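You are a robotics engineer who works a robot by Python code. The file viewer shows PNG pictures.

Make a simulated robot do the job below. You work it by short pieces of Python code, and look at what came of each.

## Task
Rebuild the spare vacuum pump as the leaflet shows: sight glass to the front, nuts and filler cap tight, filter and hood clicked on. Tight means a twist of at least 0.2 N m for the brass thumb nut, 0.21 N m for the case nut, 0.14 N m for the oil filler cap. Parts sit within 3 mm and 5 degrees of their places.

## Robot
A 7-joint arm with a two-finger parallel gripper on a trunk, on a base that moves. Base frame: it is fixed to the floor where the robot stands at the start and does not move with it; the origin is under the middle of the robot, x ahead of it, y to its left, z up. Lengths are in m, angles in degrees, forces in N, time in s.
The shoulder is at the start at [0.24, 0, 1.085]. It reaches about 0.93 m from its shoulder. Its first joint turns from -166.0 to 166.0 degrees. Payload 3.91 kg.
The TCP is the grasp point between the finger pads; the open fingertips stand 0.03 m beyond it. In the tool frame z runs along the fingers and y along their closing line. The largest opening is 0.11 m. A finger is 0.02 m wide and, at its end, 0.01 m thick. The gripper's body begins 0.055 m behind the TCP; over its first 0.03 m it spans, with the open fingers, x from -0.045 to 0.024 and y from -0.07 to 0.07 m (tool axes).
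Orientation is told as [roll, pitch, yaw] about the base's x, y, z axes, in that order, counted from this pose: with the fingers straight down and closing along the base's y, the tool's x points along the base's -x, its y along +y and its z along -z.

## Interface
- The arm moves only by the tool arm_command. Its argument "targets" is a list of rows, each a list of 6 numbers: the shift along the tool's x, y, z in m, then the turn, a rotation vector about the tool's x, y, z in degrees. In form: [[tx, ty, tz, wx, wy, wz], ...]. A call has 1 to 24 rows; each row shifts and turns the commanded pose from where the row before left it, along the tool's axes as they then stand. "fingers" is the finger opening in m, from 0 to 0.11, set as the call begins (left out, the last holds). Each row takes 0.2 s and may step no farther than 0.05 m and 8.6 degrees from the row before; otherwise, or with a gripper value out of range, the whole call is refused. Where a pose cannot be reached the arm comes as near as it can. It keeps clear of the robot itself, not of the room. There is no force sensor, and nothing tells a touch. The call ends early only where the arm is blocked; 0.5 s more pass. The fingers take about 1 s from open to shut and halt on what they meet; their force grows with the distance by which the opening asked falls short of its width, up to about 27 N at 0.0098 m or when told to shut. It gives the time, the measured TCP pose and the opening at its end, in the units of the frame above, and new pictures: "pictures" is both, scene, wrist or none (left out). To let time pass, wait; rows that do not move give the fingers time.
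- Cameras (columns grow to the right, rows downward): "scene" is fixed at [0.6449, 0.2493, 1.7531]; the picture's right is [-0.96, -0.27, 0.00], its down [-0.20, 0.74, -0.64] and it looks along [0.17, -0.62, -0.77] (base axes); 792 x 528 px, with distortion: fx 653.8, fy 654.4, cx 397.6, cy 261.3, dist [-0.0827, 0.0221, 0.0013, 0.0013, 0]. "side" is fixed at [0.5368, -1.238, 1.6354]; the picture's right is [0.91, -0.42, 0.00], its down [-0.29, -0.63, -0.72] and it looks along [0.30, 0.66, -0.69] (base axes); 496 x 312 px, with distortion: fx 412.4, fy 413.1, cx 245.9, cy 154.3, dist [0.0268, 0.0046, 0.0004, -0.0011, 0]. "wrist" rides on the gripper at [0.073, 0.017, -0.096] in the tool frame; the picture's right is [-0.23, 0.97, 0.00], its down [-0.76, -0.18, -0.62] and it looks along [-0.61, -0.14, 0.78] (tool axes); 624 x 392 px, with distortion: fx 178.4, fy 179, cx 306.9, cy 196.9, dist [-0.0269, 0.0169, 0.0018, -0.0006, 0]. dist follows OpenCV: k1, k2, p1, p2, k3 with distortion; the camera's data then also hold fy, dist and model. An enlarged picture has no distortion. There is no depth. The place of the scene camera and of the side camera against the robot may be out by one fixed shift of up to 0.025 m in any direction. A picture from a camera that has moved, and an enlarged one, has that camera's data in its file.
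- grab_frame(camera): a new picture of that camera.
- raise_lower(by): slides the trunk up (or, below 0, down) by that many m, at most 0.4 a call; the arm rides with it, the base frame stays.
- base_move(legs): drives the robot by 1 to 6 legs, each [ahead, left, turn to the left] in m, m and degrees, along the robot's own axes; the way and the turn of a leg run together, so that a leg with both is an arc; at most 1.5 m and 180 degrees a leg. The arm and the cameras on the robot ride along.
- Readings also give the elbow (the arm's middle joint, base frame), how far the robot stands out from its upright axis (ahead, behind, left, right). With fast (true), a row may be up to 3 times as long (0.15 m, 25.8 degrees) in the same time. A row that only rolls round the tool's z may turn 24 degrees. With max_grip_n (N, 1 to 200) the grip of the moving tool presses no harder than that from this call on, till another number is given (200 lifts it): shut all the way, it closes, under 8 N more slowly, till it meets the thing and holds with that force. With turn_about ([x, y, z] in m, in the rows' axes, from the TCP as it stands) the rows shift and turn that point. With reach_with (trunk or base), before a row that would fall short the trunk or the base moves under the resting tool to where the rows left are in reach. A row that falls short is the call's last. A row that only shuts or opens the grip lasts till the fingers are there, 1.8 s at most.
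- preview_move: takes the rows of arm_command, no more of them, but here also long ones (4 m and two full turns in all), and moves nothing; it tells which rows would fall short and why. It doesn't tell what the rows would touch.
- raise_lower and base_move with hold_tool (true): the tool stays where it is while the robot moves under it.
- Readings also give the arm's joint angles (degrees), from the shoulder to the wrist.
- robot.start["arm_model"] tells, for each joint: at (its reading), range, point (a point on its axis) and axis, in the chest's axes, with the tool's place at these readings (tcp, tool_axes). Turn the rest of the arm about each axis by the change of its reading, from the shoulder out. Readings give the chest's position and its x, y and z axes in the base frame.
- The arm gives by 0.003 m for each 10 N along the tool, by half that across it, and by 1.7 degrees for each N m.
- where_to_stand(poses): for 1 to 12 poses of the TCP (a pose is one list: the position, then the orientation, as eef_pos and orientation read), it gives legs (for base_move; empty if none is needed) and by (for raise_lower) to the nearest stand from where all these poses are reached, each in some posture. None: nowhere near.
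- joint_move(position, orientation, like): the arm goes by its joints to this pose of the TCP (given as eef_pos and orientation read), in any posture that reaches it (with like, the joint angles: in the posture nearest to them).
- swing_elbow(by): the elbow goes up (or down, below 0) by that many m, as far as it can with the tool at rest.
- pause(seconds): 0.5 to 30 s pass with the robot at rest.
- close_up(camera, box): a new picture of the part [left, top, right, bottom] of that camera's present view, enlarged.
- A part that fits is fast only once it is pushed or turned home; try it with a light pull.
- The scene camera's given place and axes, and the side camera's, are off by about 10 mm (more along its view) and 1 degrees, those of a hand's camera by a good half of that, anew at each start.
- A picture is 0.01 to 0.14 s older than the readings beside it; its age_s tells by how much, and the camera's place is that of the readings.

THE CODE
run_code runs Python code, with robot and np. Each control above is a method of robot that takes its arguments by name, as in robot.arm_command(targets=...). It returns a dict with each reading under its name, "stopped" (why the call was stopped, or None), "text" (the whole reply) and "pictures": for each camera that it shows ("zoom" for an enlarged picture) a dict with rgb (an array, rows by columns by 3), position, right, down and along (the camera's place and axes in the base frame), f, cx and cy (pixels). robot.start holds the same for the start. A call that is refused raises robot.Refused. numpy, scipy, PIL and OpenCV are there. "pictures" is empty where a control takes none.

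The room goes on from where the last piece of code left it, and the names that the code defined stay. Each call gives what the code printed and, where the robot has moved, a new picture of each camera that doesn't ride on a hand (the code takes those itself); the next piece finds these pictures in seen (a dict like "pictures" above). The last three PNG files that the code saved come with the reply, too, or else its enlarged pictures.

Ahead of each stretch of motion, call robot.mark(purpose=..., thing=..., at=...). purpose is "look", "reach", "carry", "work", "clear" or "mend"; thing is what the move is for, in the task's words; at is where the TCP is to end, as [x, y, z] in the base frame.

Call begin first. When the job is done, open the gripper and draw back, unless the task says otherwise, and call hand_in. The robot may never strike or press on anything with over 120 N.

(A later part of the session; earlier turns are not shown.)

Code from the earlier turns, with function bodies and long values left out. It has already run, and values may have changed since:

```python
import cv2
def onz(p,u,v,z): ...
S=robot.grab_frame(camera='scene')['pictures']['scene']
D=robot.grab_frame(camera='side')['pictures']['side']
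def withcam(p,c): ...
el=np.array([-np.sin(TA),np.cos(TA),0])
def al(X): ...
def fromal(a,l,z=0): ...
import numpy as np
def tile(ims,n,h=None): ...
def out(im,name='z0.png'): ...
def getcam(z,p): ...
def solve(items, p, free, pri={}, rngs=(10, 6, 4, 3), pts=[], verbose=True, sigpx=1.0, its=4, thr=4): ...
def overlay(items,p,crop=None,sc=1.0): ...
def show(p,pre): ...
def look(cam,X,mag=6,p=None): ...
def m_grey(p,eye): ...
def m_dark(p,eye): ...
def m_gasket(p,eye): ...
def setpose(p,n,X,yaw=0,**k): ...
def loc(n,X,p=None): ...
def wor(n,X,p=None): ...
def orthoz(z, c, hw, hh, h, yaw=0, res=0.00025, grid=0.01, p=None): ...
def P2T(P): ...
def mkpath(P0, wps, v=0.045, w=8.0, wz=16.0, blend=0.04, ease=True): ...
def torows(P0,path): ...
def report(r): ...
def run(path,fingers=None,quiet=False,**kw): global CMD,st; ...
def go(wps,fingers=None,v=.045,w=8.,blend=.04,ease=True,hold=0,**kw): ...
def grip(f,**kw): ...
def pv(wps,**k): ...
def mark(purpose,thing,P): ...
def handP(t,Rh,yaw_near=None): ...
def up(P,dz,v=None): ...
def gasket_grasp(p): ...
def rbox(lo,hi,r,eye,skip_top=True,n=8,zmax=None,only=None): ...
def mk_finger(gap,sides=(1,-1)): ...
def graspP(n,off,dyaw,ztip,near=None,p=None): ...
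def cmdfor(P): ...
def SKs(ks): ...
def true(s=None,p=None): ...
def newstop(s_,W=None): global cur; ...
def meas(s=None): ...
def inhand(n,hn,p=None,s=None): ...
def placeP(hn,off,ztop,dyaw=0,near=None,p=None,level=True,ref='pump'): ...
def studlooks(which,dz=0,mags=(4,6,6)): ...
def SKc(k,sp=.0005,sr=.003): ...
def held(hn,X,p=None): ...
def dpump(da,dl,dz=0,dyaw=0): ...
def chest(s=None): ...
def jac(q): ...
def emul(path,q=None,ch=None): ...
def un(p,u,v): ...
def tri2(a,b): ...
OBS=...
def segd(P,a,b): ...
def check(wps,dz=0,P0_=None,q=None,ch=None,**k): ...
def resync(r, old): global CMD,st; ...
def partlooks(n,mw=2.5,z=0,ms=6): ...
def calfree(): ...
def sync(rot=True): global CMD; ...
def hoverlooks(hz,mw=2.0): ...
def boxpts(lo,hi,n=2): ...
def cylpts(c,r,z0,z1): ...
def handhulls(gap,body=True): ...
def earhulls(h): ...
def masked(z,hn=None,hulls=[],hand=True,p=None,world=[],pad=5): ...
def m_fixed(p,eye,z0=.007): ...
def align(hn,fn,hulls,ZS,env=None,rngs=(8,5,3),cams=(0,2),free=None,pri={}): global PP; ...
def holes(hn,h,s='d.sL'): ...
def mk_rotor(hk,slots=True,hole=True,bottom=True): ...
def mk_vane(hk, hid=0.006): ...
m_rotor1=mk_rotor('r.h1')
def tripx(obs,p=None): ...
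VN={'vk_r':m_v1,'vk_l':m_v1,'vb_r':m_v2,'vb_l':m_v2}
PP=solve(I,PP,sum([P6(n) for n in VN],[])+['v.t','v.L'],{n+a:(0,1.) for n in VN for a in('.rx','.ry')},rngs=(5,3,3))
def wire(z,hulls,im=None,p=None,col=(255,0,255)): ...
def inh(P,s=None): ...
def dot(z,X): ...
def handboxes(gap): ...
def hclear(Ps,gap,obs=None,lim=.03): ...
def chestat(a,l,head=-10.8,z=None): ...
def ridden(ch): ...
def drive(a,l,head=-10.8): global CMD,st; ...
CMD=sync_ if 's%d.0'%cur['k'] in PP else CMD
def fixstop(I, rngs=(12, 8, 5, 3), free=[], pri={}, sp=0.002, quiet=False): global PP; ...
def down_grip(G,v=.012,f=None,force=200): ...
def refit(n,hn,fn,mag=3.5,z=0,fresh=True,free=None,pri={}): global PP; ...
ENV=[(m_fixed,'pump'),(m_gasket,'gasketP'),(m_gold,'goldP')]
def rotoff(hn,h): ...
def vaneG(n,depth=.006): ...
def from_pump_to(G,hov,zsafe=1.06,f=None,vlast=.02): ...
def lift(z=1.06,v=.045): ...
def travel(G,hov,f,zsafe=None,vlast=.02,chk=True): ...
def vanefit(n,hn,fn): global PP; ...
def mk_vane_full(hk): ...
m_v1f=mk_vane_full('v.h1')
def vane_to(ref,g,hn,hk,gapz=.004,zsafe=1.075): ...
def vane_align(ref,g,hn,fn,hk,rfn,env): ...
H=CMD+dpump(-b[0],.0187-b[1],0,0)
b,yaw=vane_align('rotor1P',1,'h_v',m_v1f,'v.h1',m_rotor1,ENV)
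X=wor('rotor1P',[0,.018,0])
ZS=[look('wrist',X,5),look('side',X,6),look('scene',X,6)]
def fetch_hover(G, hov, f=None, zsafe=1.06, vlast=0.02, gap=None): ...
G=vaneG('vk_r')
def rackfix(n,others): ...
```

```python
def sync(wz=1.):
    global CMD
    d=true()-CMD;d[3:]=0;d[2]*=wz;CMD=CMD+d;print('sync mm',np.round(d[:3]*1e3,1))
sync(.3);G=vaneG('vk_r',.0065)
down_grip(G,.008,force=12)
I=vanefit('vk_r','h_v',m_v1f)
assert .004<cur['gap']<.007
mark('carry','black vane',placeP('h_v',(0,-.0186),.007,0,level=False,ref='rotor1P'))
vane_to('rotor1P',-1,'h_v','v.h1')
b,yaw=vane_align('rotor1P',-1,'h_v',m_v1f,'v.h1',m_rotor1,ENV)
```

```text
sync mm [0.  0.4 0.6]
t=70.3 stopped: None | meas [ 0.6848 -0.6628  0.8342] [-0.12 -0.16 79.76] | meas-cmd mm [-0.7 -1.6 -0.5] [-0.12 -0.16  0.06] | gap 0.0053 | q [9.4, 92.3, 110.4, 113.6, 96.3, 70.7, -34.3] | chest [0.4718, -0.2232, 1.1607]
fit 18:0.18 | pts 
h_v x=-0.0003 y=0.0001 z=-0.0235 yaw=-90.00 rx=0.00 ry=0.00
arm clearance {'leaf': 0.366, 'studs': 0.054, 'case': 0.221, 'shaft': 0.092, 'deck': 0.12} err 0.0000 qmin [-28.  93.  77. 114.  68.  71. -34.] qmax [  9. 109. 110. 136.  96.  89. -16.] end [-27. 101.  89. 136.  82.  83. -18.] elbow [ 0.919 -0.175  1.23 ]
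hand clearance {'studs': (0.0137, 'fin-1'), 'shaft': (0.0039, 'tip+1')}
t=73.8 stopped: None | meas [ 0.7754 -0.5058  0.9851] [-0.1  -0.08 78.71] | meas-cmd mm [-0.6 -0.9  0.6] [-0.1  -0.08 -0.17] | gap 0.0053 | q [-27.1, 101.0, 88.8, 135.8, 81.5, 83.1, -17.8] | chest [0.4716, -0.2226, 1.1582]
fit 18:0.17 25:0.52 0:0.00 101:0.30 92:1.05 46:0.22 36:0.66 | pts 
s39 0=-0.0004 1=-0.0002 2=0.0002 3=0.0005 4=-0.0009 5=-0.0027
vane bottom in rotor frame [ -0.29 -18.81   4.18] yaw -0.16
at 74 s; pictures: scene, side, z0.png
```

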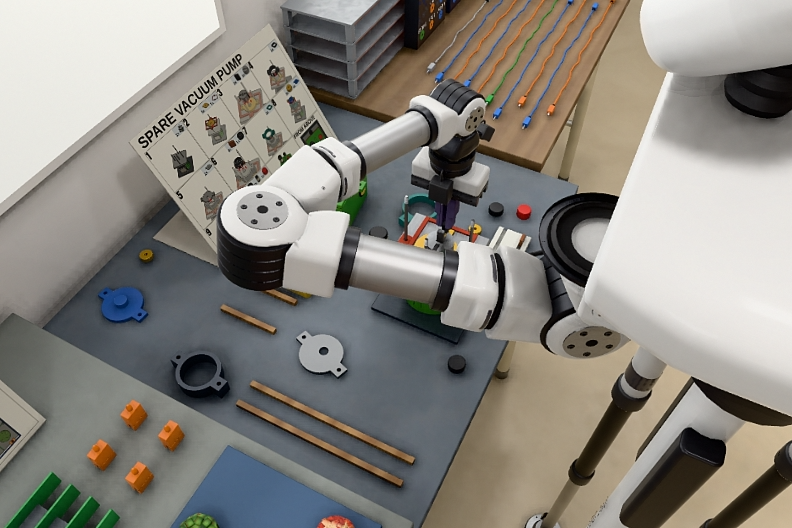

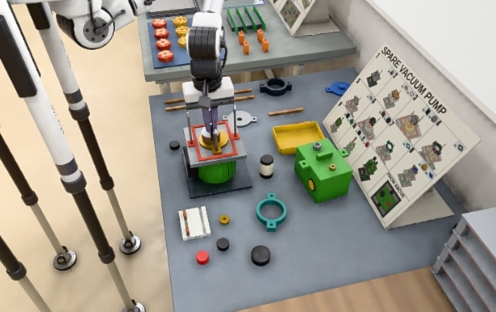

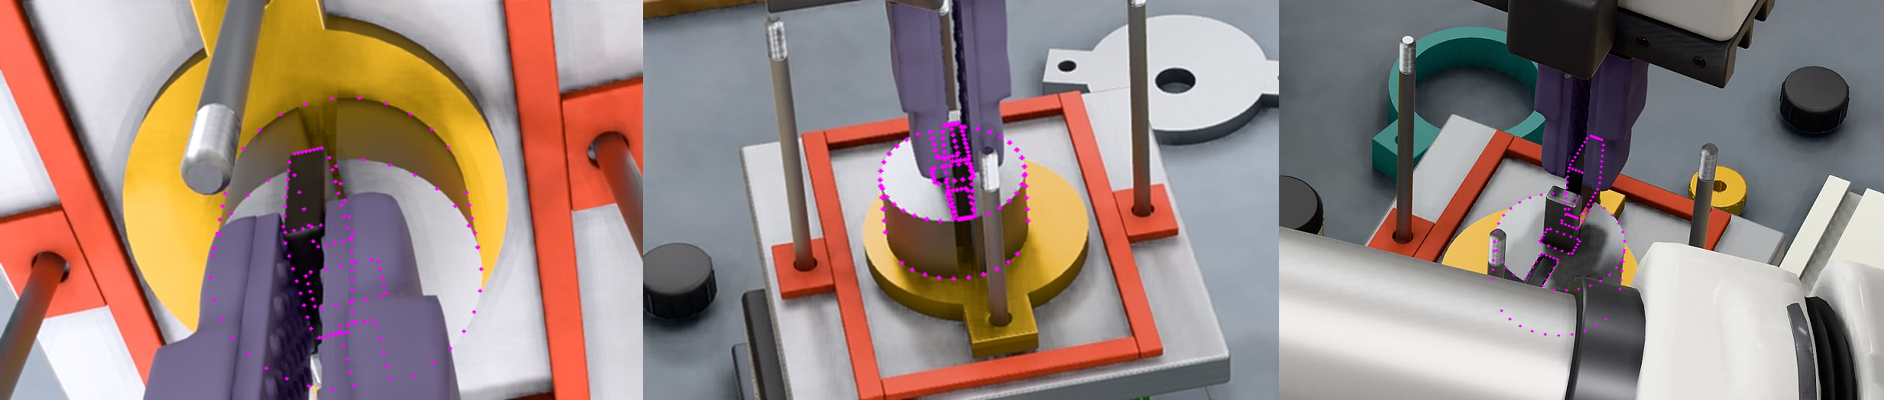

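```python
sync();H=CMD+dpump(-b[0]-.0001,-.0186-b[1],0,0)
go([up(H,-.002,.002),up(H,-.009,.003)],blend=0,ease=False)
b,yaw=vane_align('rotor1P',-1,'h_v',m_v1f,'v.h1',m_rotor1,ENV)
```

```text
sync mm [-0.4 -0.2  0.2]
t=74.9 stopped: None | meas [ 0.7756 -0.5066  0.9753] [-0.14 -0.04 78.8 ] | meas-cmd mm [-0.2 -1.6 -0.4] [-0.14 -0.04 -0.08] | gap 0.0053 | q [-26.9, 100.5, 90.3, 135.9, 82.9, 82.4, -18.1] | chest [0.4716, -0.2226, 1.1582]
fit 11:0.17 15:0.66 0:0.00 88:0.33 87:0.98 45:0.19 38:0.51 | pts 
s40 0=-0.0005 1=-0.0001 2=0.0001 3=0.0002 4=-0.0011 5=-0.0015
vane bottom in rotor frame [ -0.6  -18.81  -4.7 ] yaw -0.09
at 75 s; pictures: scene, side, z0.png
```

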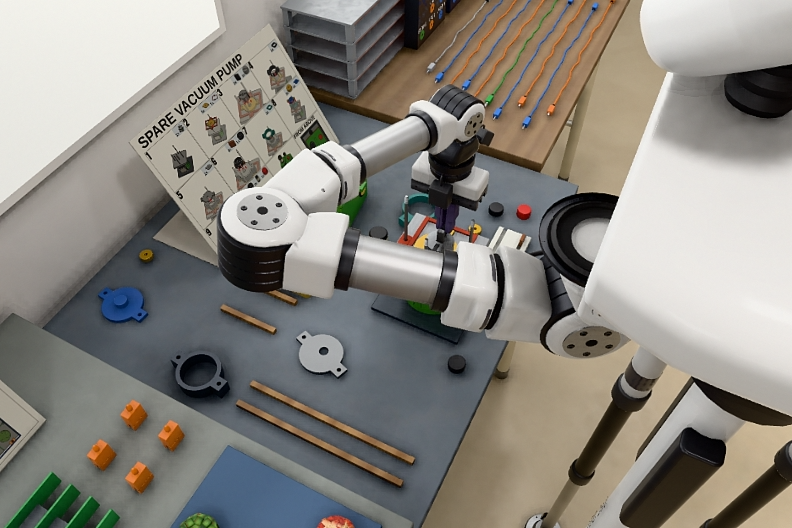

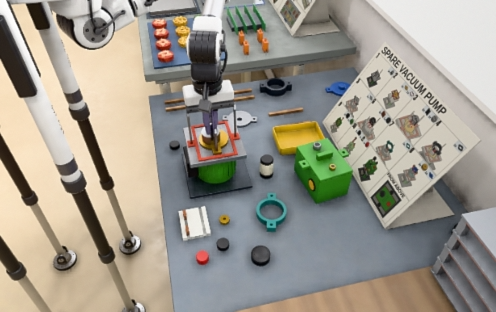

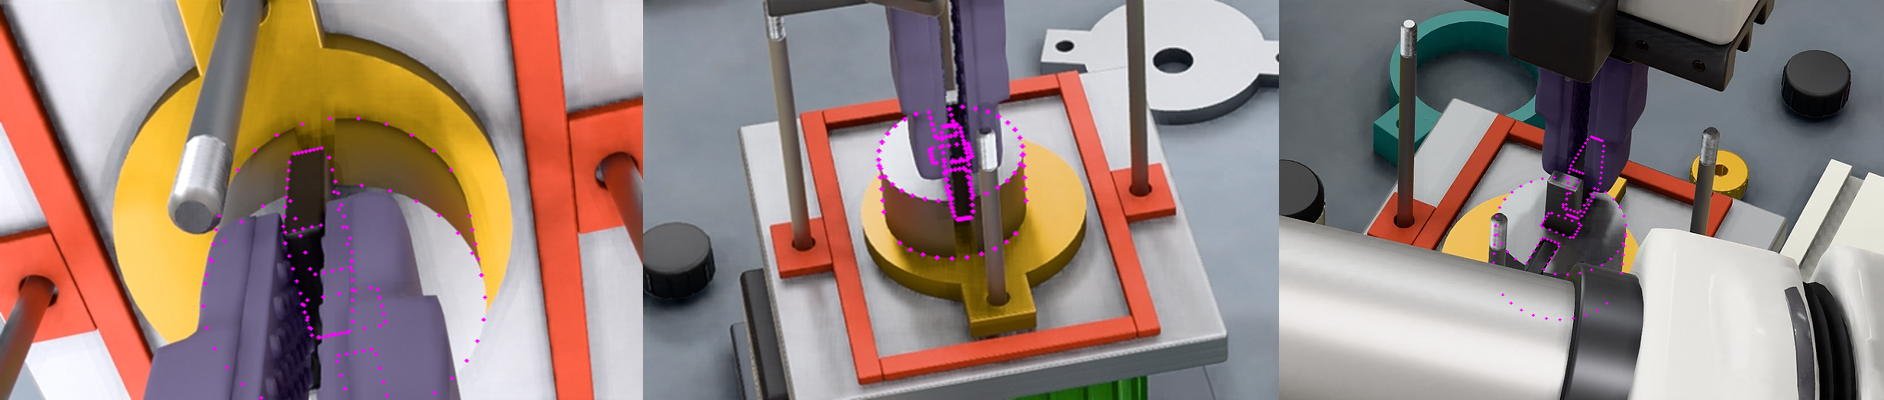

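```python
sync()
go([CMD+dpump(.0004,.0001,-(b[2]+.0185-.0012))],v=.005)
mark('clear','black vane',np.r_[CMD[:2],1.06])
grip(.018)
X=wor('rotor1P',[0,-.018,0]);ZS=[look('wrist',X,5),look('side',X,6)]
setpose(PP,'v1R',wor('rotor1P',[0,-.0186,0]),PP['rotor1P.yaw'],rx=0,ry=0)
c=tri2((12,313),(357,46));print('left table corner',al(c));Dc=withcam(D,getcam(D,PP));Sc=withcam(S,getcam(S,PP))
print(al(onz(Dc,144,75,c[2])),al(onz(Sc,412,525,c[2])))
OBS['ltable']=np.array([fromal(a,l,c[2]) for a in np.arange(.7,1.47,.01) for l in np.arange(al(c)[1],al(c)[1]+.2,.01)])
G=graspP('dark',(0,0),-90+42,PP['table.z']+.0257-.008,near=115);print(G);hclear([G],.095,lim=.1)
Q=np.r_[wor('pump',[0,0,.0089+.0257-.008+.03]),0,0,PP['pump.yaw']+42];hclear([Q],.086,['studs'])
out(tile(overlay([(z,m_v1f,'v1R') for z in ZS],PP,crop=60,sc=2),3,330))
```

```text
sync mm [-0.5 -0.1  0.1]
t=76.2 stopped: None | meas [ 0.777  -0.5063  0.9625] [-0.04 -0.03 78.77] | meas-cmd mm [ 1.3 -1.3 -0.7] [-0.04 -0.03 -0.11] | gap 0.0053 | q [-26.6, 99.7, 92.3, 135.8, 84.8, 81.6, -18.2] | chest [0.4715, -0.2225, 1.1582]
t=77.1 stopped: None | meas [ 0.7769 -0.5063  0.9625] [-0.11 -0.01 78.78] | meas-cmd mm [ 1.2 -1.2 -0.8] [-0.11 -0.01 -0.1 ] | gap 0.0181 | q [-26.6, 99.7, 92.3, 135.9, 84.9, 81.5, -18.3] | chest [0.4715, -0.2226, 1.1582]
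left table corner [1.461  0.0818 0.8614]
[0.7039 0.0794 0.8614] [0.7053 0.0867 0.8614]
[  1.1168  -0.2094   0.8288   0.       0.     115.1067]
hand clearance {'ltable': (0.0288, 'clamp-1')}
hand clearance {'studs': (0.0161, 'rail')}
at 77 s; pictures: scene, side, z0.png
```

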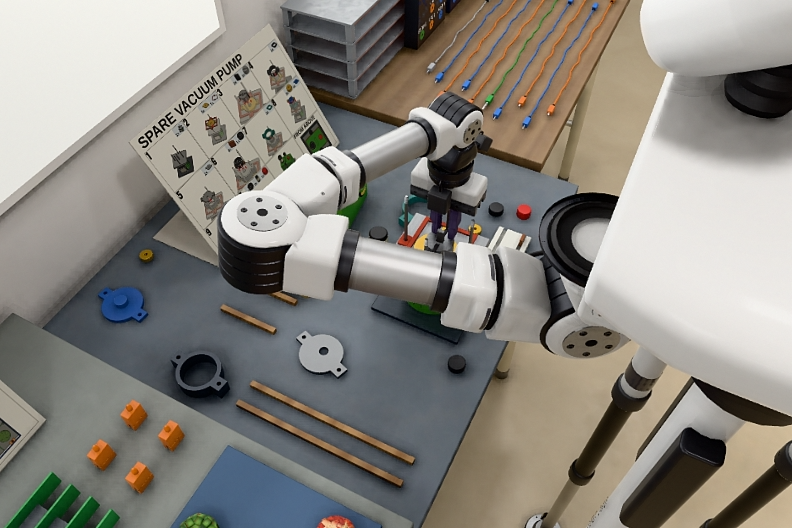

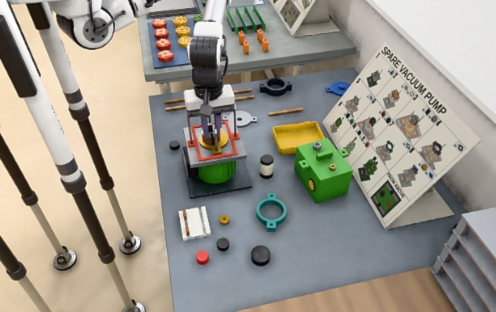

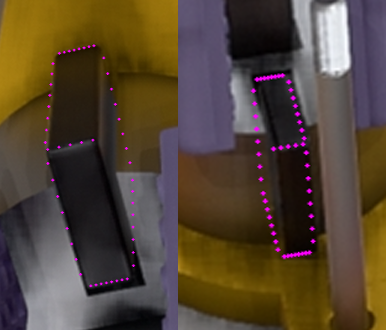

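```python
lift()
G=graspP('dark',(0,0),-90+42,PP['table.z']+.0257-.012,near=115)
mark('reach','dark stator ring',G)
travel(G,.026,.095)
def hoverfix(n,fn,mw=2.6,z=-.005,cam='side',extra=[],free=[]):
    ZP=partlooks(n,mw,z);zf=ZP[2] if cam=='side' else ZP[1]
    I=[(masked(ZP[0]),fn,n),(zf,mk_finger(cur['gap']),'h_f',.7)]+extra;fixstop(I,free=free);show(PP,'s%d'%cur['k'])
    out(tile(overlay([(z,fn,n) for z in ZP]+[(z,mk_finger(cur['gap']),'h_f') for z in ZP],PP),3,330));return ZP
ZP=hoverfix('dark',m_dark)
```

```text
arm clearance {'leaf': 0.24, 'studs': 0.202, 'case': 0.339, 'shaft': 0.249, 'deck': 0.284, 'ltable': 0.149} err 0.0000 qmin [-62.  83.  77.  90.  71.  82. -14.] qmax [-32. 104.  99. 133.  97.  95.  22.] end [-60.  83.  99.  90.  97.  82.  22.] elbow [0.831 0.005 1.113]
hand clearance {'studs': (0.0203, 'tip-1')}
t=81.7 stopped: None | meas [ 1.1181 -0.2105  0.8508] [ -0.03  -0.14 114.81] | meas-cmd mm [ 1.2 -1.1  0. ] [-0.03 -0.14 -0.29] | gap 0.0957 | q [-59.4, 83.1, 98.5, 89.8, 97.0, 81.7, 22.9] | chest [0.472, -0.2235, 1.1605]
fit 103:0.18 47:0.36 | pts 
s44 0=0.0004 1=-0.0015 2=0.0010 3=0.0023 4=0.0010 5=-0.0052
at 82 s; pictures: scene, side, z0.png
```

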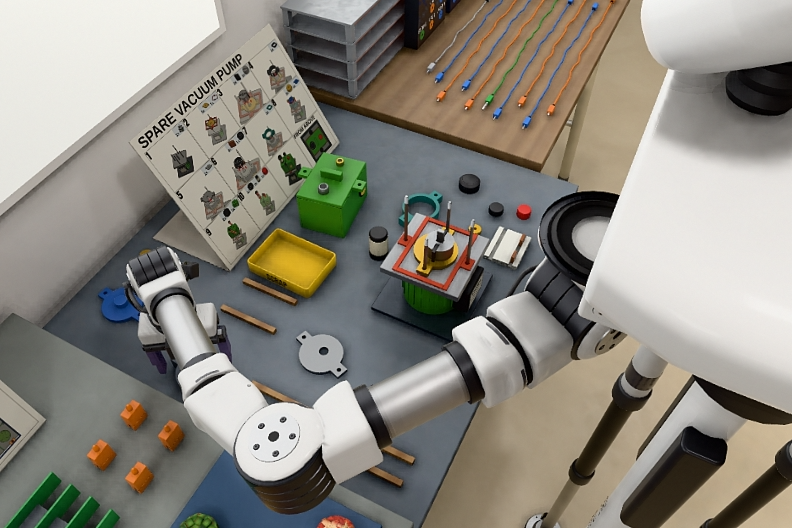

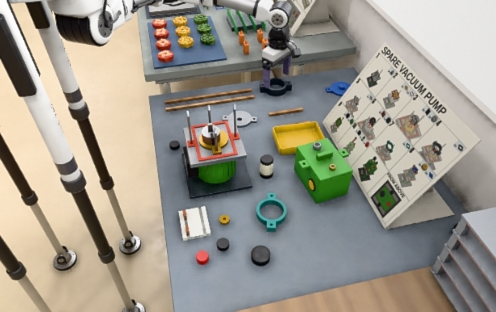

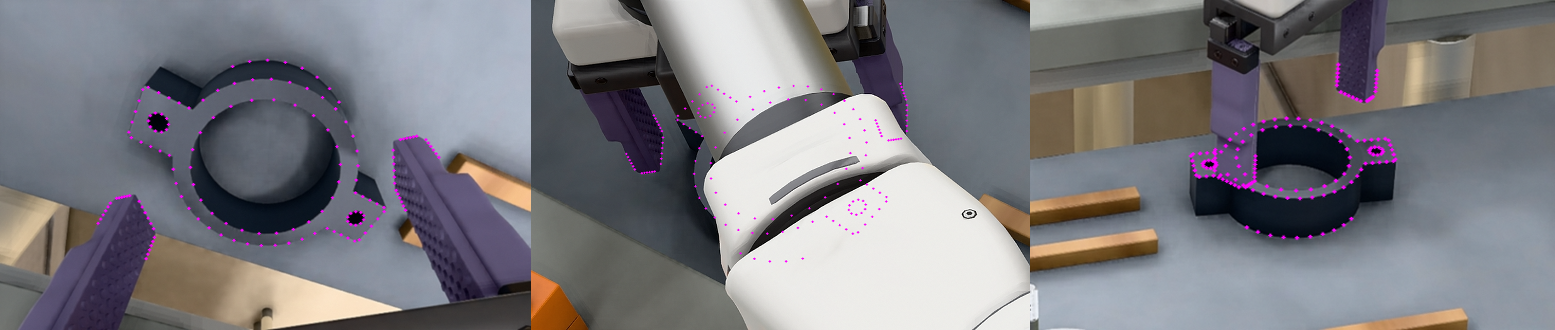

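```python
X=wor('rotor1P',[0,0,0]);ZC=[look('scene',X,6),look('side',X,6)]
I=[(z,f,n) for z in ZC for f,n in((m_v1f,'v1L'),(m_v1f,'v1R'),(m_rotor1,'rotor1P'))]
p=solve(I,PP,['v1L.x','v1L.y','v1R.x','v1R.y','rotor1P.x','rotor1P.y','rotor1P.yaw'],rngs=(4,3))
for n in('v1L','v1R','rotor1P'): print(n,np.round(loc('pump',wor(n,[0,0,0],p))*1e3,2))
im0=overlay(I,p,crop=30,sc=2.5)
sync(.3);G=graspP('dark',(0,0),-90+42,PP['table.z']+.0257-.012,near=115)
down_grip(G)
I=refit('dark','h_dark',m_dark,2.2,-.005)
out(tile(im0+overlay(I,PP),3,400))
```

```text
fit 38:1.16 15:0.45 70:0.16 23:0.80 52:0.41 79:0.20 | pts 
v1L [-5.97 19.52 34.44]
v1R [ -5.1  -18.56  34.44]
rotor1P [-5.47  0.26 34.44]
sync mm [ 0.4 -1.5  0.3]
t=84.1 stopped: None | meas [ 1.1167 -0.2086  0.8248] [ -0.01  -0.07 115.08] | meas-cmd mm [-0.1  0.7  0. ] [-0.01 -0.07 -0.03] | gap 0.0757 | q [-59.2, 81.3, 100.3, 88.5, 98.7, 79.7, 23.1] | chest [0.4719, -0.2235, 1.1605]
fit 91:0.17 | pts 
h_dark x=-0.0002 y=-0.0002 z=-0.0193 yaw=48.39 rx=-0.11 ry=0.03
at 84 s; pictures: scene, side, z0.png
```

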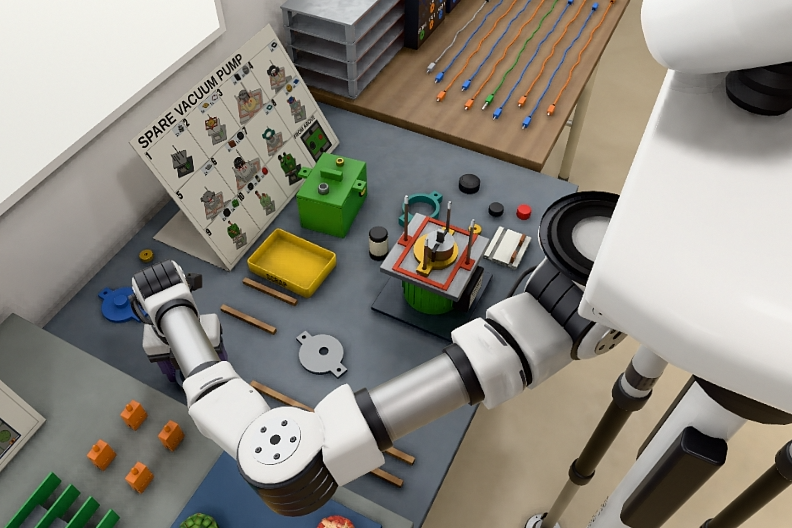

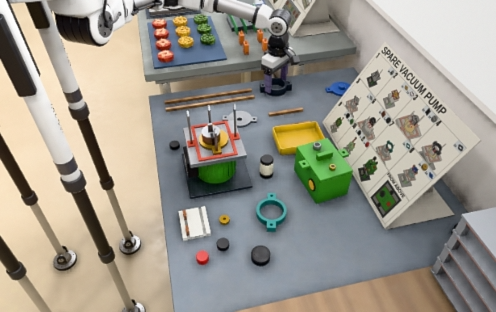

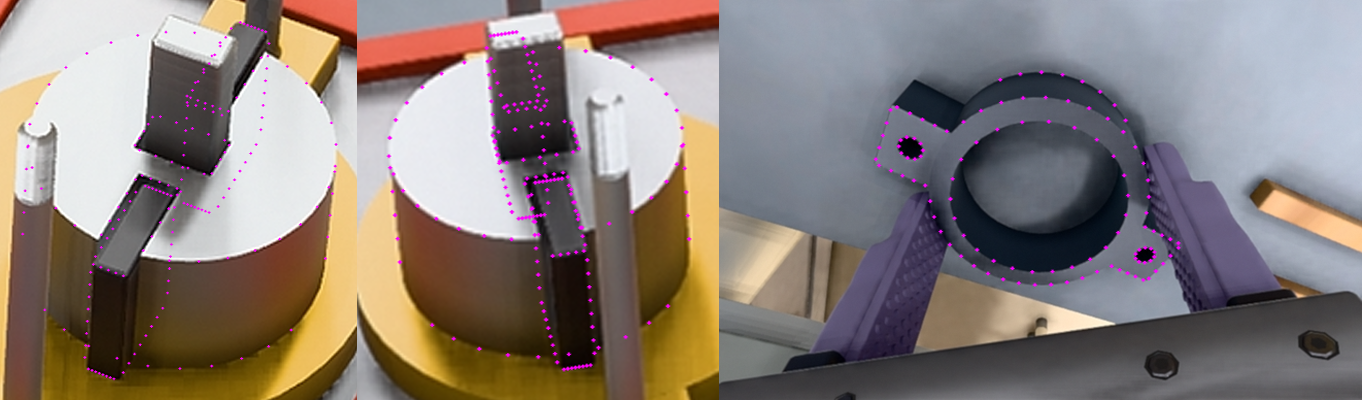

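```python
PP['rotor1P.x'],PP['rotor1P.y']=p['rotor1P.x'],p['rotor1P.y']
def carry_to_pump(H,hbot,zsafe=None,side=0,gap=None):
    # hbot: how far the part reaches below the TCP
    zs=zsafe or 1.007+.022+hbot
    a=up(CMD,.04,.022);b=CMD*.8+H*.2;b[:2]+=el[:2]*side;b[2]=zs-.06;c=CMD*.4+H*.6;c[2]=zs;d=H.copy();d[2]=max(zs,H[2]+.02)
    wps=[a,b,c,d,up(H,.010,.02),up(H,0,.006)];check(wps);hclear(mkpath(CMD,wps,v=.008,blend=.035),cur['gap']);go(wps,blend=.035)
H=placeP('h_dark',(0,0),PP['d.hL']+.0257+.005,90,level=False,near=31);print(H)
mark('carry','dark stator ring',placeP('h_dark',(0,0),.0346,90,level=False,near=31))
carry_to_pump(H,.045)
ZS=hoverlooks(.10)
ENV=[(m_fixed,'pump'),(m_gasket,'gasketP')]
I=align('h_dark',m_dark,earhulls(.0257),ZS,ENV);m,yaw=holes('h_dark',.0257)
out(tile(overlay([(ZS[i],f,n) for i in(0,1,2) for f,n in((m_dark,'h_dark'),(m_fixed,'pump'))],PP),3,400))
```

```text
[ 0.7851 -0.4882  1.0291  0.      0.     30.6417]
arm clearance {'leaf': 0.235, 'studs': 0.174, 'case': 0.333, 'shaft': 0.218, 'deck': 0.273, 'ltable': 0.135} err 0.0000 qmin [-62.  82.  73.  90.  70.  80.  22.] qmax [-31. 101. 100. 136.  98.  96.  33.] end [-31.  99.  80. 136.  77.  91.  33.] elbow [ 0.915 -0.151  1.222]
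hand clearance {'studs': (0.0254, 'tip+1')}
t=88.1 stopped: None | meas [ 0.7848 -0.488   1.0274] [-0.05  0.26 30.76] | meas-cmd mm [-0.3  0.2 -1.7] [-0.05  0.26  0.12] | gap 0.0757 | q [-31.7, 99.7, 79.5, 136.1, 75.8, 90.0, 33.1] | chest [0.4711, -0.2237, 1.157]
fit 88:0.23 73:0.28 61:0.40 60:0.60 37:0.35 | pts 
h_dark x=-0.0003 y=-0.0003 z=-0.0193 yaw=48.51 rx=0.04 ry=0.11
s47 0=-0.0004 1=0.0019 2=-0.0001 3=0.0003 4=0.0031 5=0.0011
holes [-1.04 47.43 86.43] [ -0.75 -44.27  86.62] yaw err 0.18 tilt a,l [0.21 0.12]
at 88 s; pictures: scene, side, z0.png
```

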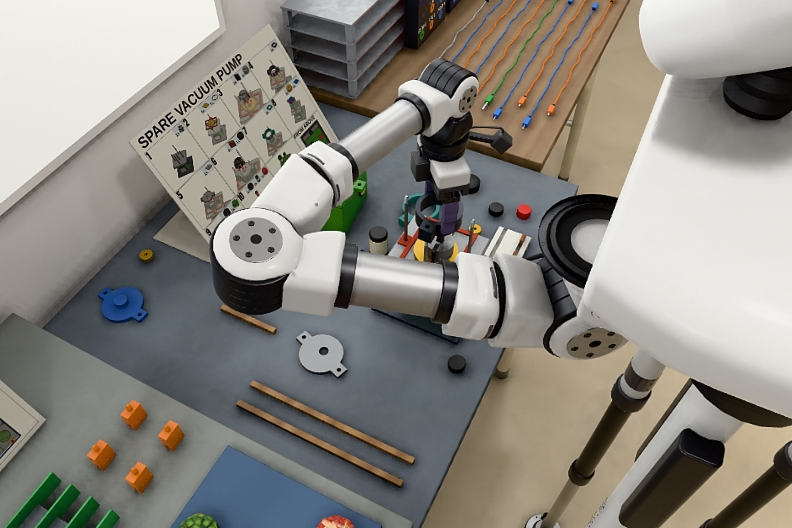

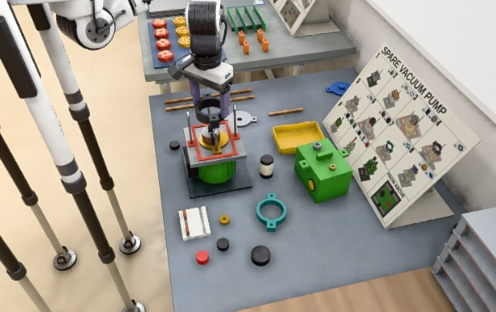

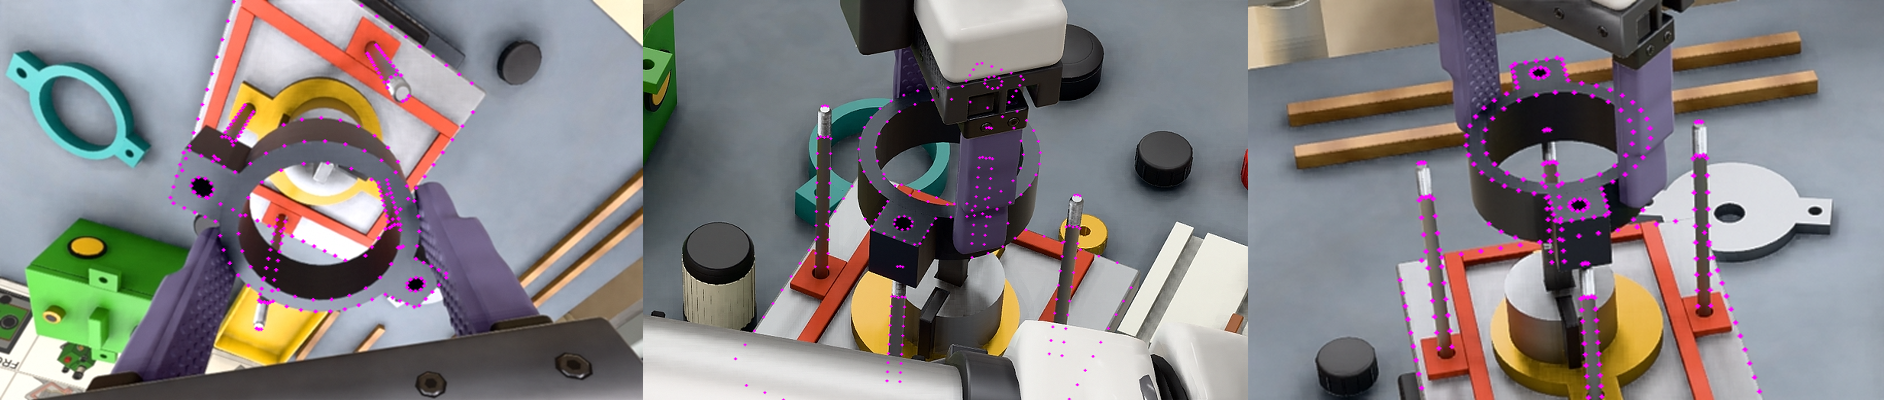

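```python
def thread_on(m,yaw,zend,tip,bias=(0,0)):
    sync();H=CMD+dpump(bias[0]-m[0],bias[1]-m[1],0,-yaw);z0=m[2];d1=z0-tip-.002
    go([up(H,-d1*.5,.0015),up(H,-d1,.002),up(H,-d1-.010,.004),up(H,-z0+zend+.004,.012),up(H,-z0+zend,.004)],blend=0,ease=False)
thread_on(m,yaw,.038,PP['d.hL'],(0,.0002))
ZS=hoverlooks(.06,2.2)
I=align('h_dark',m_dark,earhulls(.0257),ZS,ENV);m,yaw=holes('h_dark',.0257)
out(tile(overlay([(ZS[i],f,n) for i in(0,1,2) for f,n in((m_dark,'h_dark'),)],PP),3,400))
```

```text
sync mm [-0.4  1.9 -0.1]
t=90.2 stopped: None | meas [ 0.7858 -0.4893  0.9796] [ 0.02  0.12 30.31] | meas-cmd mm [ 0.4 -1.5 -1. ] [ 0.02  0.12 -0.15] | gap 0.0757 | q [-30.8, 95.6, 87.7, 137.0, 84.4, 87.4, 32.6] | chest [0.4713, -0.2229, 1.1603]
fit 90:0.16 72:0.19 53:0.33 46:0.81 41:0.58 | pts 
h_dark x=-0.0003 y=-0.0002 z=-0.0193 yaw=48.46 rx=0.01 ry=0.06
s48 0=0.0005 1=-0.0004 2=0.0002 3=0.0004 4=0.0033 5=-0.0006
holes [ 0.62 45.77 38.14] [  0.39 -45.93  38.26] yaw err -0.14 tilt a,l [0.21 0.07]
at 90 s; pictures: scene, side, z0.png
```

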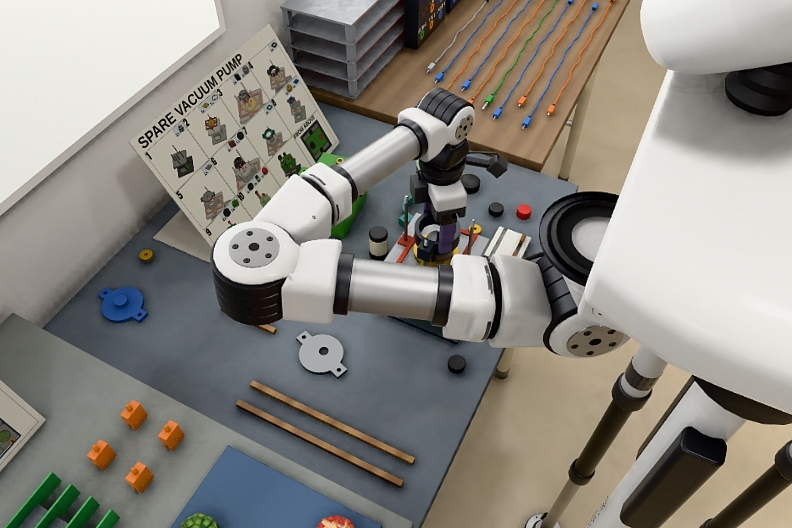

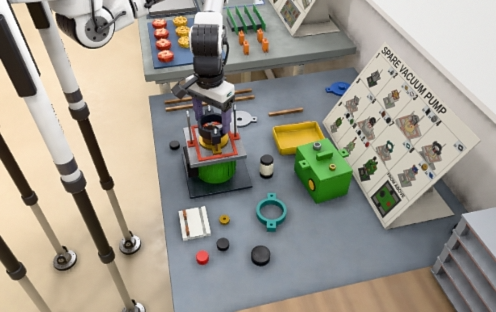

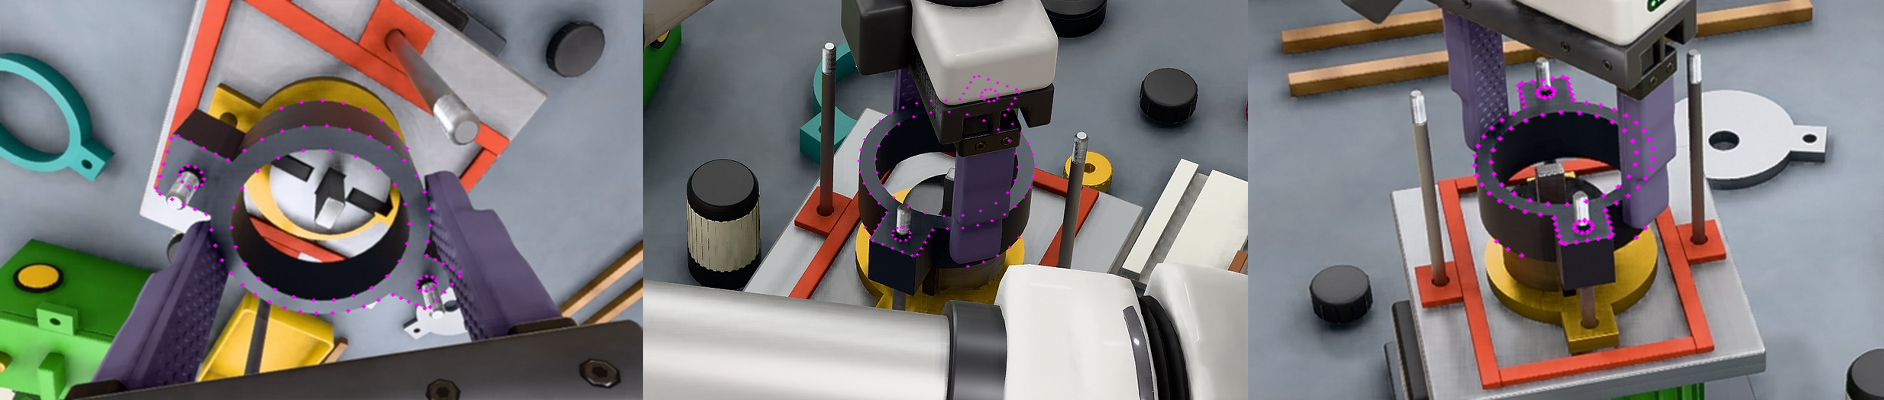

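```python
sync();H=CMD+dpump(-.0001-m[0],.0003-m[1],0,-yaw)
go([up(H,-.0015,.0015),up(H,-.009,.003)],blend=0,ease=False)
ZS=hoverlooks(.06,2.2)
I=align('h_dark',m_dark,earhulls(.0257),ZS,ENV);m,yaw=holes('h_dark',.0257)
if abs(m[2]-.0292)<.001 and abs(PP['h_dark.z']+.0193)<.0006 and abs(PP['h_dark.rx'])<.6 and abs(PP['h_dark.ry'])<.6:
    sync();go([up(CMD,-(m[2]-.013),.008),up(CMD,-(m[2]-.0088),.004)],blend=0)
    ZS=hoverlooks(.04,2.2)
    I=align('h_dark',m_dark,earhulls(.0257),ZS,ENV);m,yaw=holes('h_dark',.0257)
out(tile(overlay([(ZS[i],f,n) for i in(0,2) for f,n in((m_dark,'h_dark'),)],PP),3,400))
```

```text
sync mm [ 0.5 -0.4  0.2]
t=91.3 stopped: None | meas [ 0.7863 -0.4889  0.97  ] [ 0.04  0.1  30.31] | meas-cmd mm [ 0.9 -1.2 -1.7] [ 0.04  0.1  -0.29] | gap 0.0757 | q [-30.9, 95.1, 89.2, 137.2, 85.9, 86.7, 32.6] | chest [0.4713, -0.2229, 1.1603]
fit 84:0.19 64:0.14 50:0.29 39:0.83 42:0.67 | pts 
h_dark x=-0.0004 y=-0.0002 z=-0.0192 yaw=48.40 rx=-0.03 ry=0.14
s49 0=0.0004 1=-0.0001 2=-0.0002 3=-0.0002 4=0.0035 5=-0.0029
holes [ 0.46 46.02 28.84] [  0.15 -45.68  29.14] yaw err -0.19 tilt a,l [0.17 0.19]
sync mm [ 0.4 -0.1 -0.2]
t=92.5 stopped: None | meas [ 0.7857 -0.489   0.9509] [-0.03  0.09 30.27] | meas-cmd mm [ 0.  -1.1 -0.4] [-0.03  0.09 -0.33] | gap 0.0757 | q [-30.7, 93.9, 92.4, 137.3, 89.1, 85.4, 32.4] | chest [0.4713, -0.2228, 1.1603]
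fit 88:0.22 62:0.30 61:0.44 48:0.72 43:0.43 | pts 
h_dark x=-0.0004 y=-0.0002 z=-0.0191 yaw=48.45 rx=0.21 ry=-0.00
s50 0=0.0002 1=0.0004 2=0.0006 3=-0.0012 4=0.0034 5=-0.0023
holes [ 0.37 46.47  9.38] [  0.19 -45.23   9.55] yaw err -0.11 tilt a,l [0.39 0.1 ]
at 93 s; pictures: scene, side, z0.png
```

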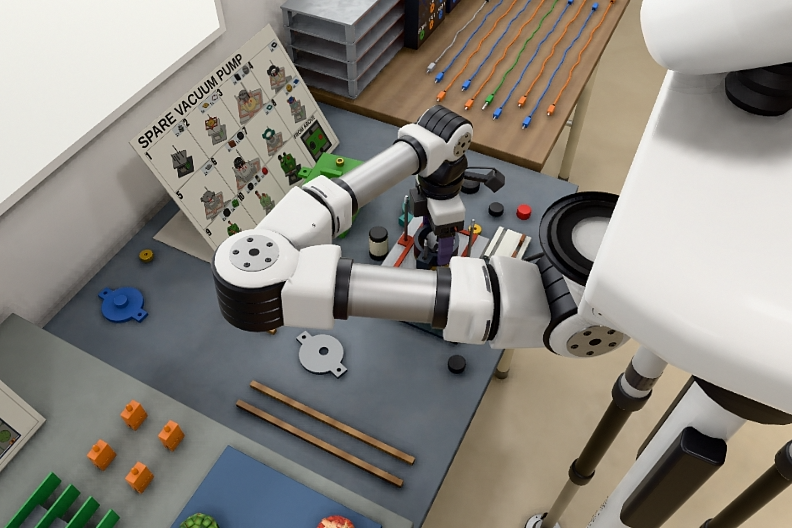

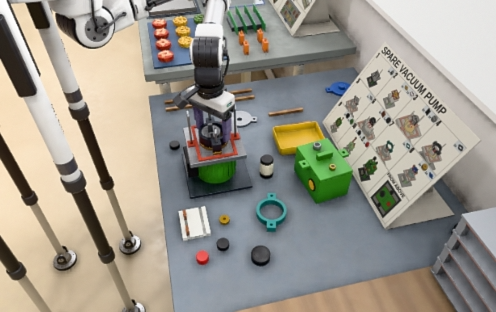

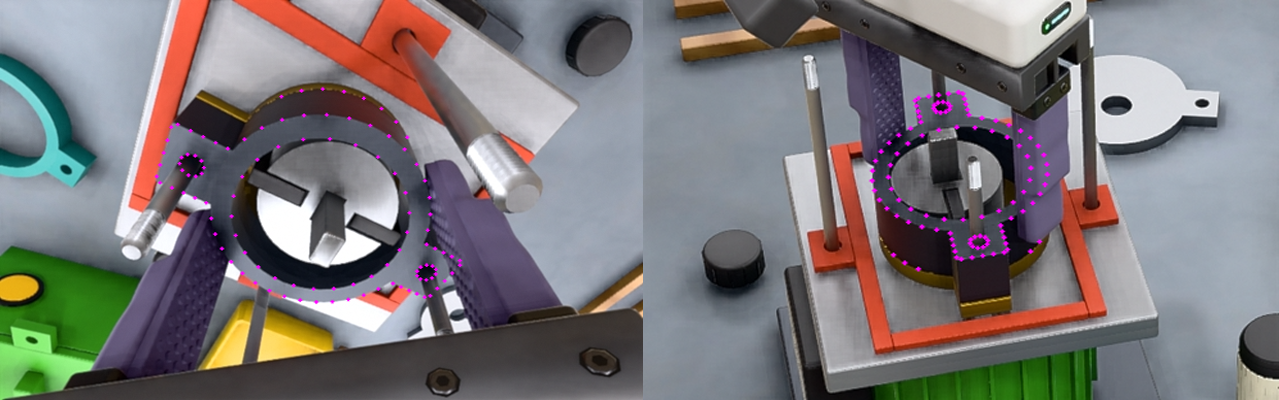

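```python
mark('clear','dark stator ring',np.r_[CMD[:2],1.06])
grip(.093)
setpose(PP,'darkP',wor('pump',[.0003,.0005,.0349]),PP['pump.yaw']+90,rx=0,ry=0)
G=graspP('grey',(0,0),-90+42,PP['table.z']+.001,near=100)
mark('reach','grey middle plate',G)
fetch_hover(G,.022)
ZP=hoverfix('grey',m_grey)
```

```text
t=93.3 stopped: None | meas [ 0.7858 -0.4891  0.9509] [-0.09  0.09 30.28] | meas-cmd mm [ 0.1 -1.2 -0.4] [-0.09  0.09 -0.32] | gap 0.0926 | q [-30.7, 93.9, 92.4, 137.3, 89.1, 85.4, 32.4] | chest [0.4711, -0.2228, 1.1603]
arm clearance {'leaf': 0.292, 'studs': 0.12, 'case': 0.245, 'shaft': 0.162, 'deck': 0.139, 'ltable': 0.167} err 0.0000 qmin [-65.  86.  75. 125.  72.  78.   2.] qmax [-31. 101. 108. 137. 104.  93.  33.] end [-63.  86. 108. 125. 104.  78.   2.] elbow [0.814 0.022 1.123]
hand clearance {'studs': (0.0157, 'rail'), 'deck': (0.0267, 'tip-1')}
t=97.3 stopped: None | meas [ 0.9381 -0.3071  0.833 ] [ -0.12  -0.08 102.34] | meas-cmd mm [ 0.5  0.2 -1.1] [-0.12 -0.08 -0.17] | gap 0.0926 | q [-63.2, 86.2, 108.2, 125.5, 104.1, 77.6, 2.3] | chest [0.4717, -0.2235, 1.16]
fit 99:0.22 39:0.28 | pts 
s52 0=-0.0003 1=0.0003 2=0.0006 3=0.0020 4=-0.0013 5=-0.0029
at 97 s; pictures: scene, side, z0.png
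```

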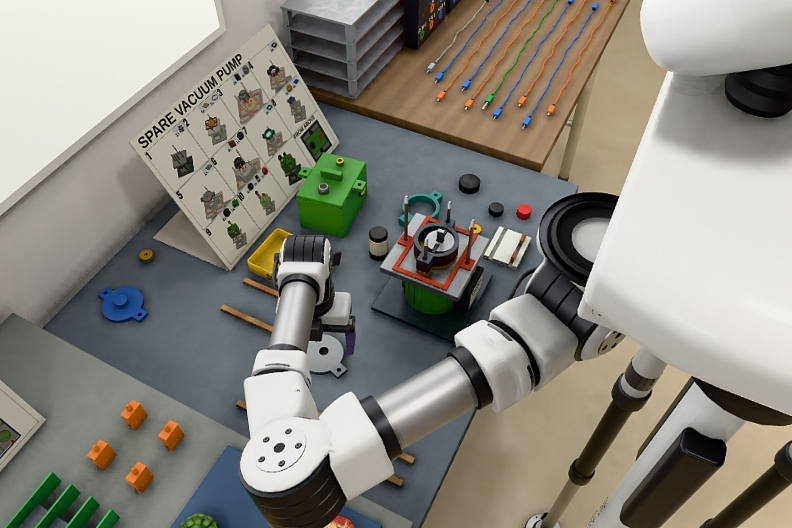

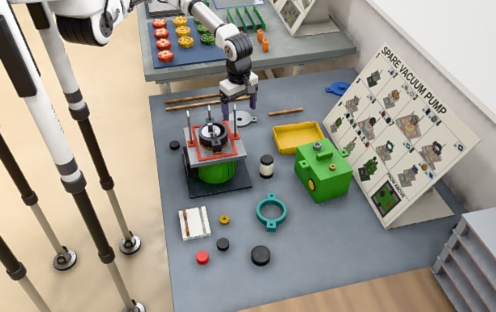

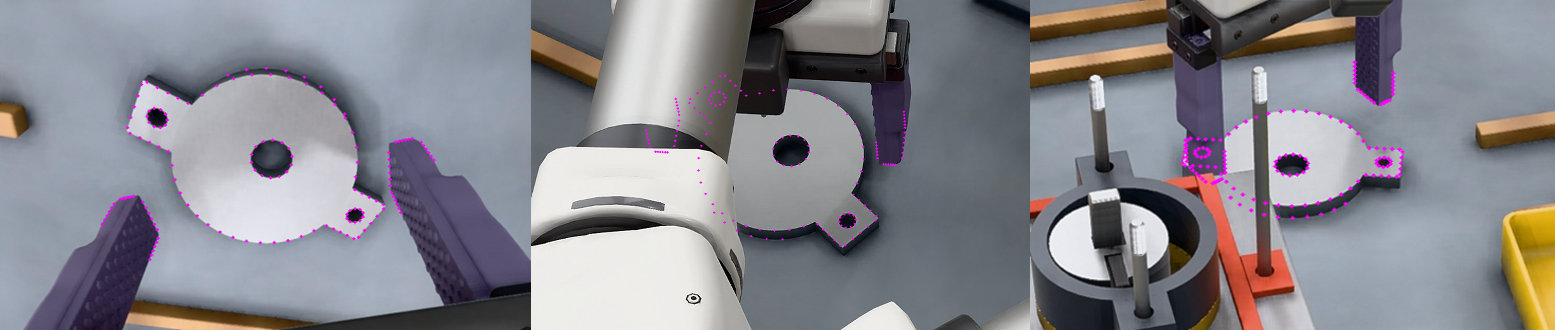

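```python
sync(.3);G=graspP('grey',(0,0),-90+42,PP['table.z']+.001,near=100)
down_grip(G)
I=refit('grey','h_grey',m_grey,2.2,0)
assert .073<cur['gap']<.077 and abs(PP['h_grey.y'])<.001
H=placeP('h_grey',(0,0),PP['d.hL']+.008+.005,90,level=False,near=31);print(H)
mark('carry','grey middle plate',placeP('h_grey',(0,0),.043,90,level=False,near=31))
def carry_near(H,hbot):
    zs=1.007+.022+hbot
    a=up(CMD,.04,.022);b=CMD*.95+H*.05;b[2]=zs-.05;c=CMD*.6+H*.4;c[2]=zs;d=H.copy();d[2]=max(zs,H[2]+.02)
    wps=[a,b,c,d,up(H,.010,.02),up(H,0,.006)];check(wps);hclear(mkpath(CMD,wps,v=.008,blend=.035),cur['gap']);go(wps,blend=.035)
carry_near(H,.032)
ZS=hoverlooks(.09)
I=align('h_grey',m_grey,earhulls(.008),ZS,ENV);m,yaw=holes('h_grey',.008);print(loc('pump',held('h_grey',[0,.006,0])))
out(tile(overlay([(ZS[i],f,n) for i in(0,1,2) for f,n in((m_grey,'h_grey'),(m_fixed,'pump'))],PP),3,400))
```

```text
sync mm [-0.3  0.3  0.2]
t=99.3 stopped: None | meas [ 0.9386 -0.3088  0.8119] [ -0.15  -0.08 102.38] | meas-cmd mm [ 1.  -1.4 -0.2] [-0.15 -0.08 -0.12] | gap 0.0737 | q [-62.8, 84.0, 110.5, 124.0, 107.0, 76.8, 2.5] | chest [0.4718, -0.2236, 1.1602]
fit 81:0.17 | pts 
h_grey x=0.0008 y=-0.0001 z=-0.0242 yaw=47.94 rx=-0.12 ry=0.20
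[ 0.7843 -0.4887  1.0163  0.      0.     31.0853]
arm clearance {'leaf': 0.286, 'studs': 0.144, 'case': 0.239, 'shaft': 0.185, 'deck': 0.131, 'ltable': 0.158} err 0.0000 qmin [-65.  85.  75. 125.  71.  77.   3.] qmax [-31. 101. 109. 137. 106.  93.  33.] end [-31.  98.  82. 137.  78.  89.  32.] elbow [ 0.915 -0.152  1.217]
hand clearance {'studs': (0.0178, 'tip-1')}
t=103.4 stopped: None | meas [ 0.7846 -0.4893  1.0149] [ 0.08 -0.19 31.05] | meas-cmd mm [ 0.4 -0.6 -1.3] [ 0.08 -0.19 -0.03] | gap 0.0737 | q [-30.8, 98.6, 81.6, 136.3, 78.0, 89.8, 32.0] | chest [0.4715, -0.2235, 1.1574]
fit 81:0.20 76:0.22 61:0.33 56:0.46 46:0.37 | pts 
h_grey x=0.0008 y=-0.0002 z=-0.0241 yaw=48.07 rx=-0.00 ry=-0.17
s55 0=-0.0003 1=0.0004 2=-0.0009 3=0.0023 4=0.0009 5=-0.0009
holes [-0.45 46.2  85.86] [ -0.33 -45.5   85.38] yaw err 0.07 tilt a,l [ 0.07 -0.29]
[-0.0064  0.0003  0.0936]
at 103 s; pictures: scene, side, z0.png
```

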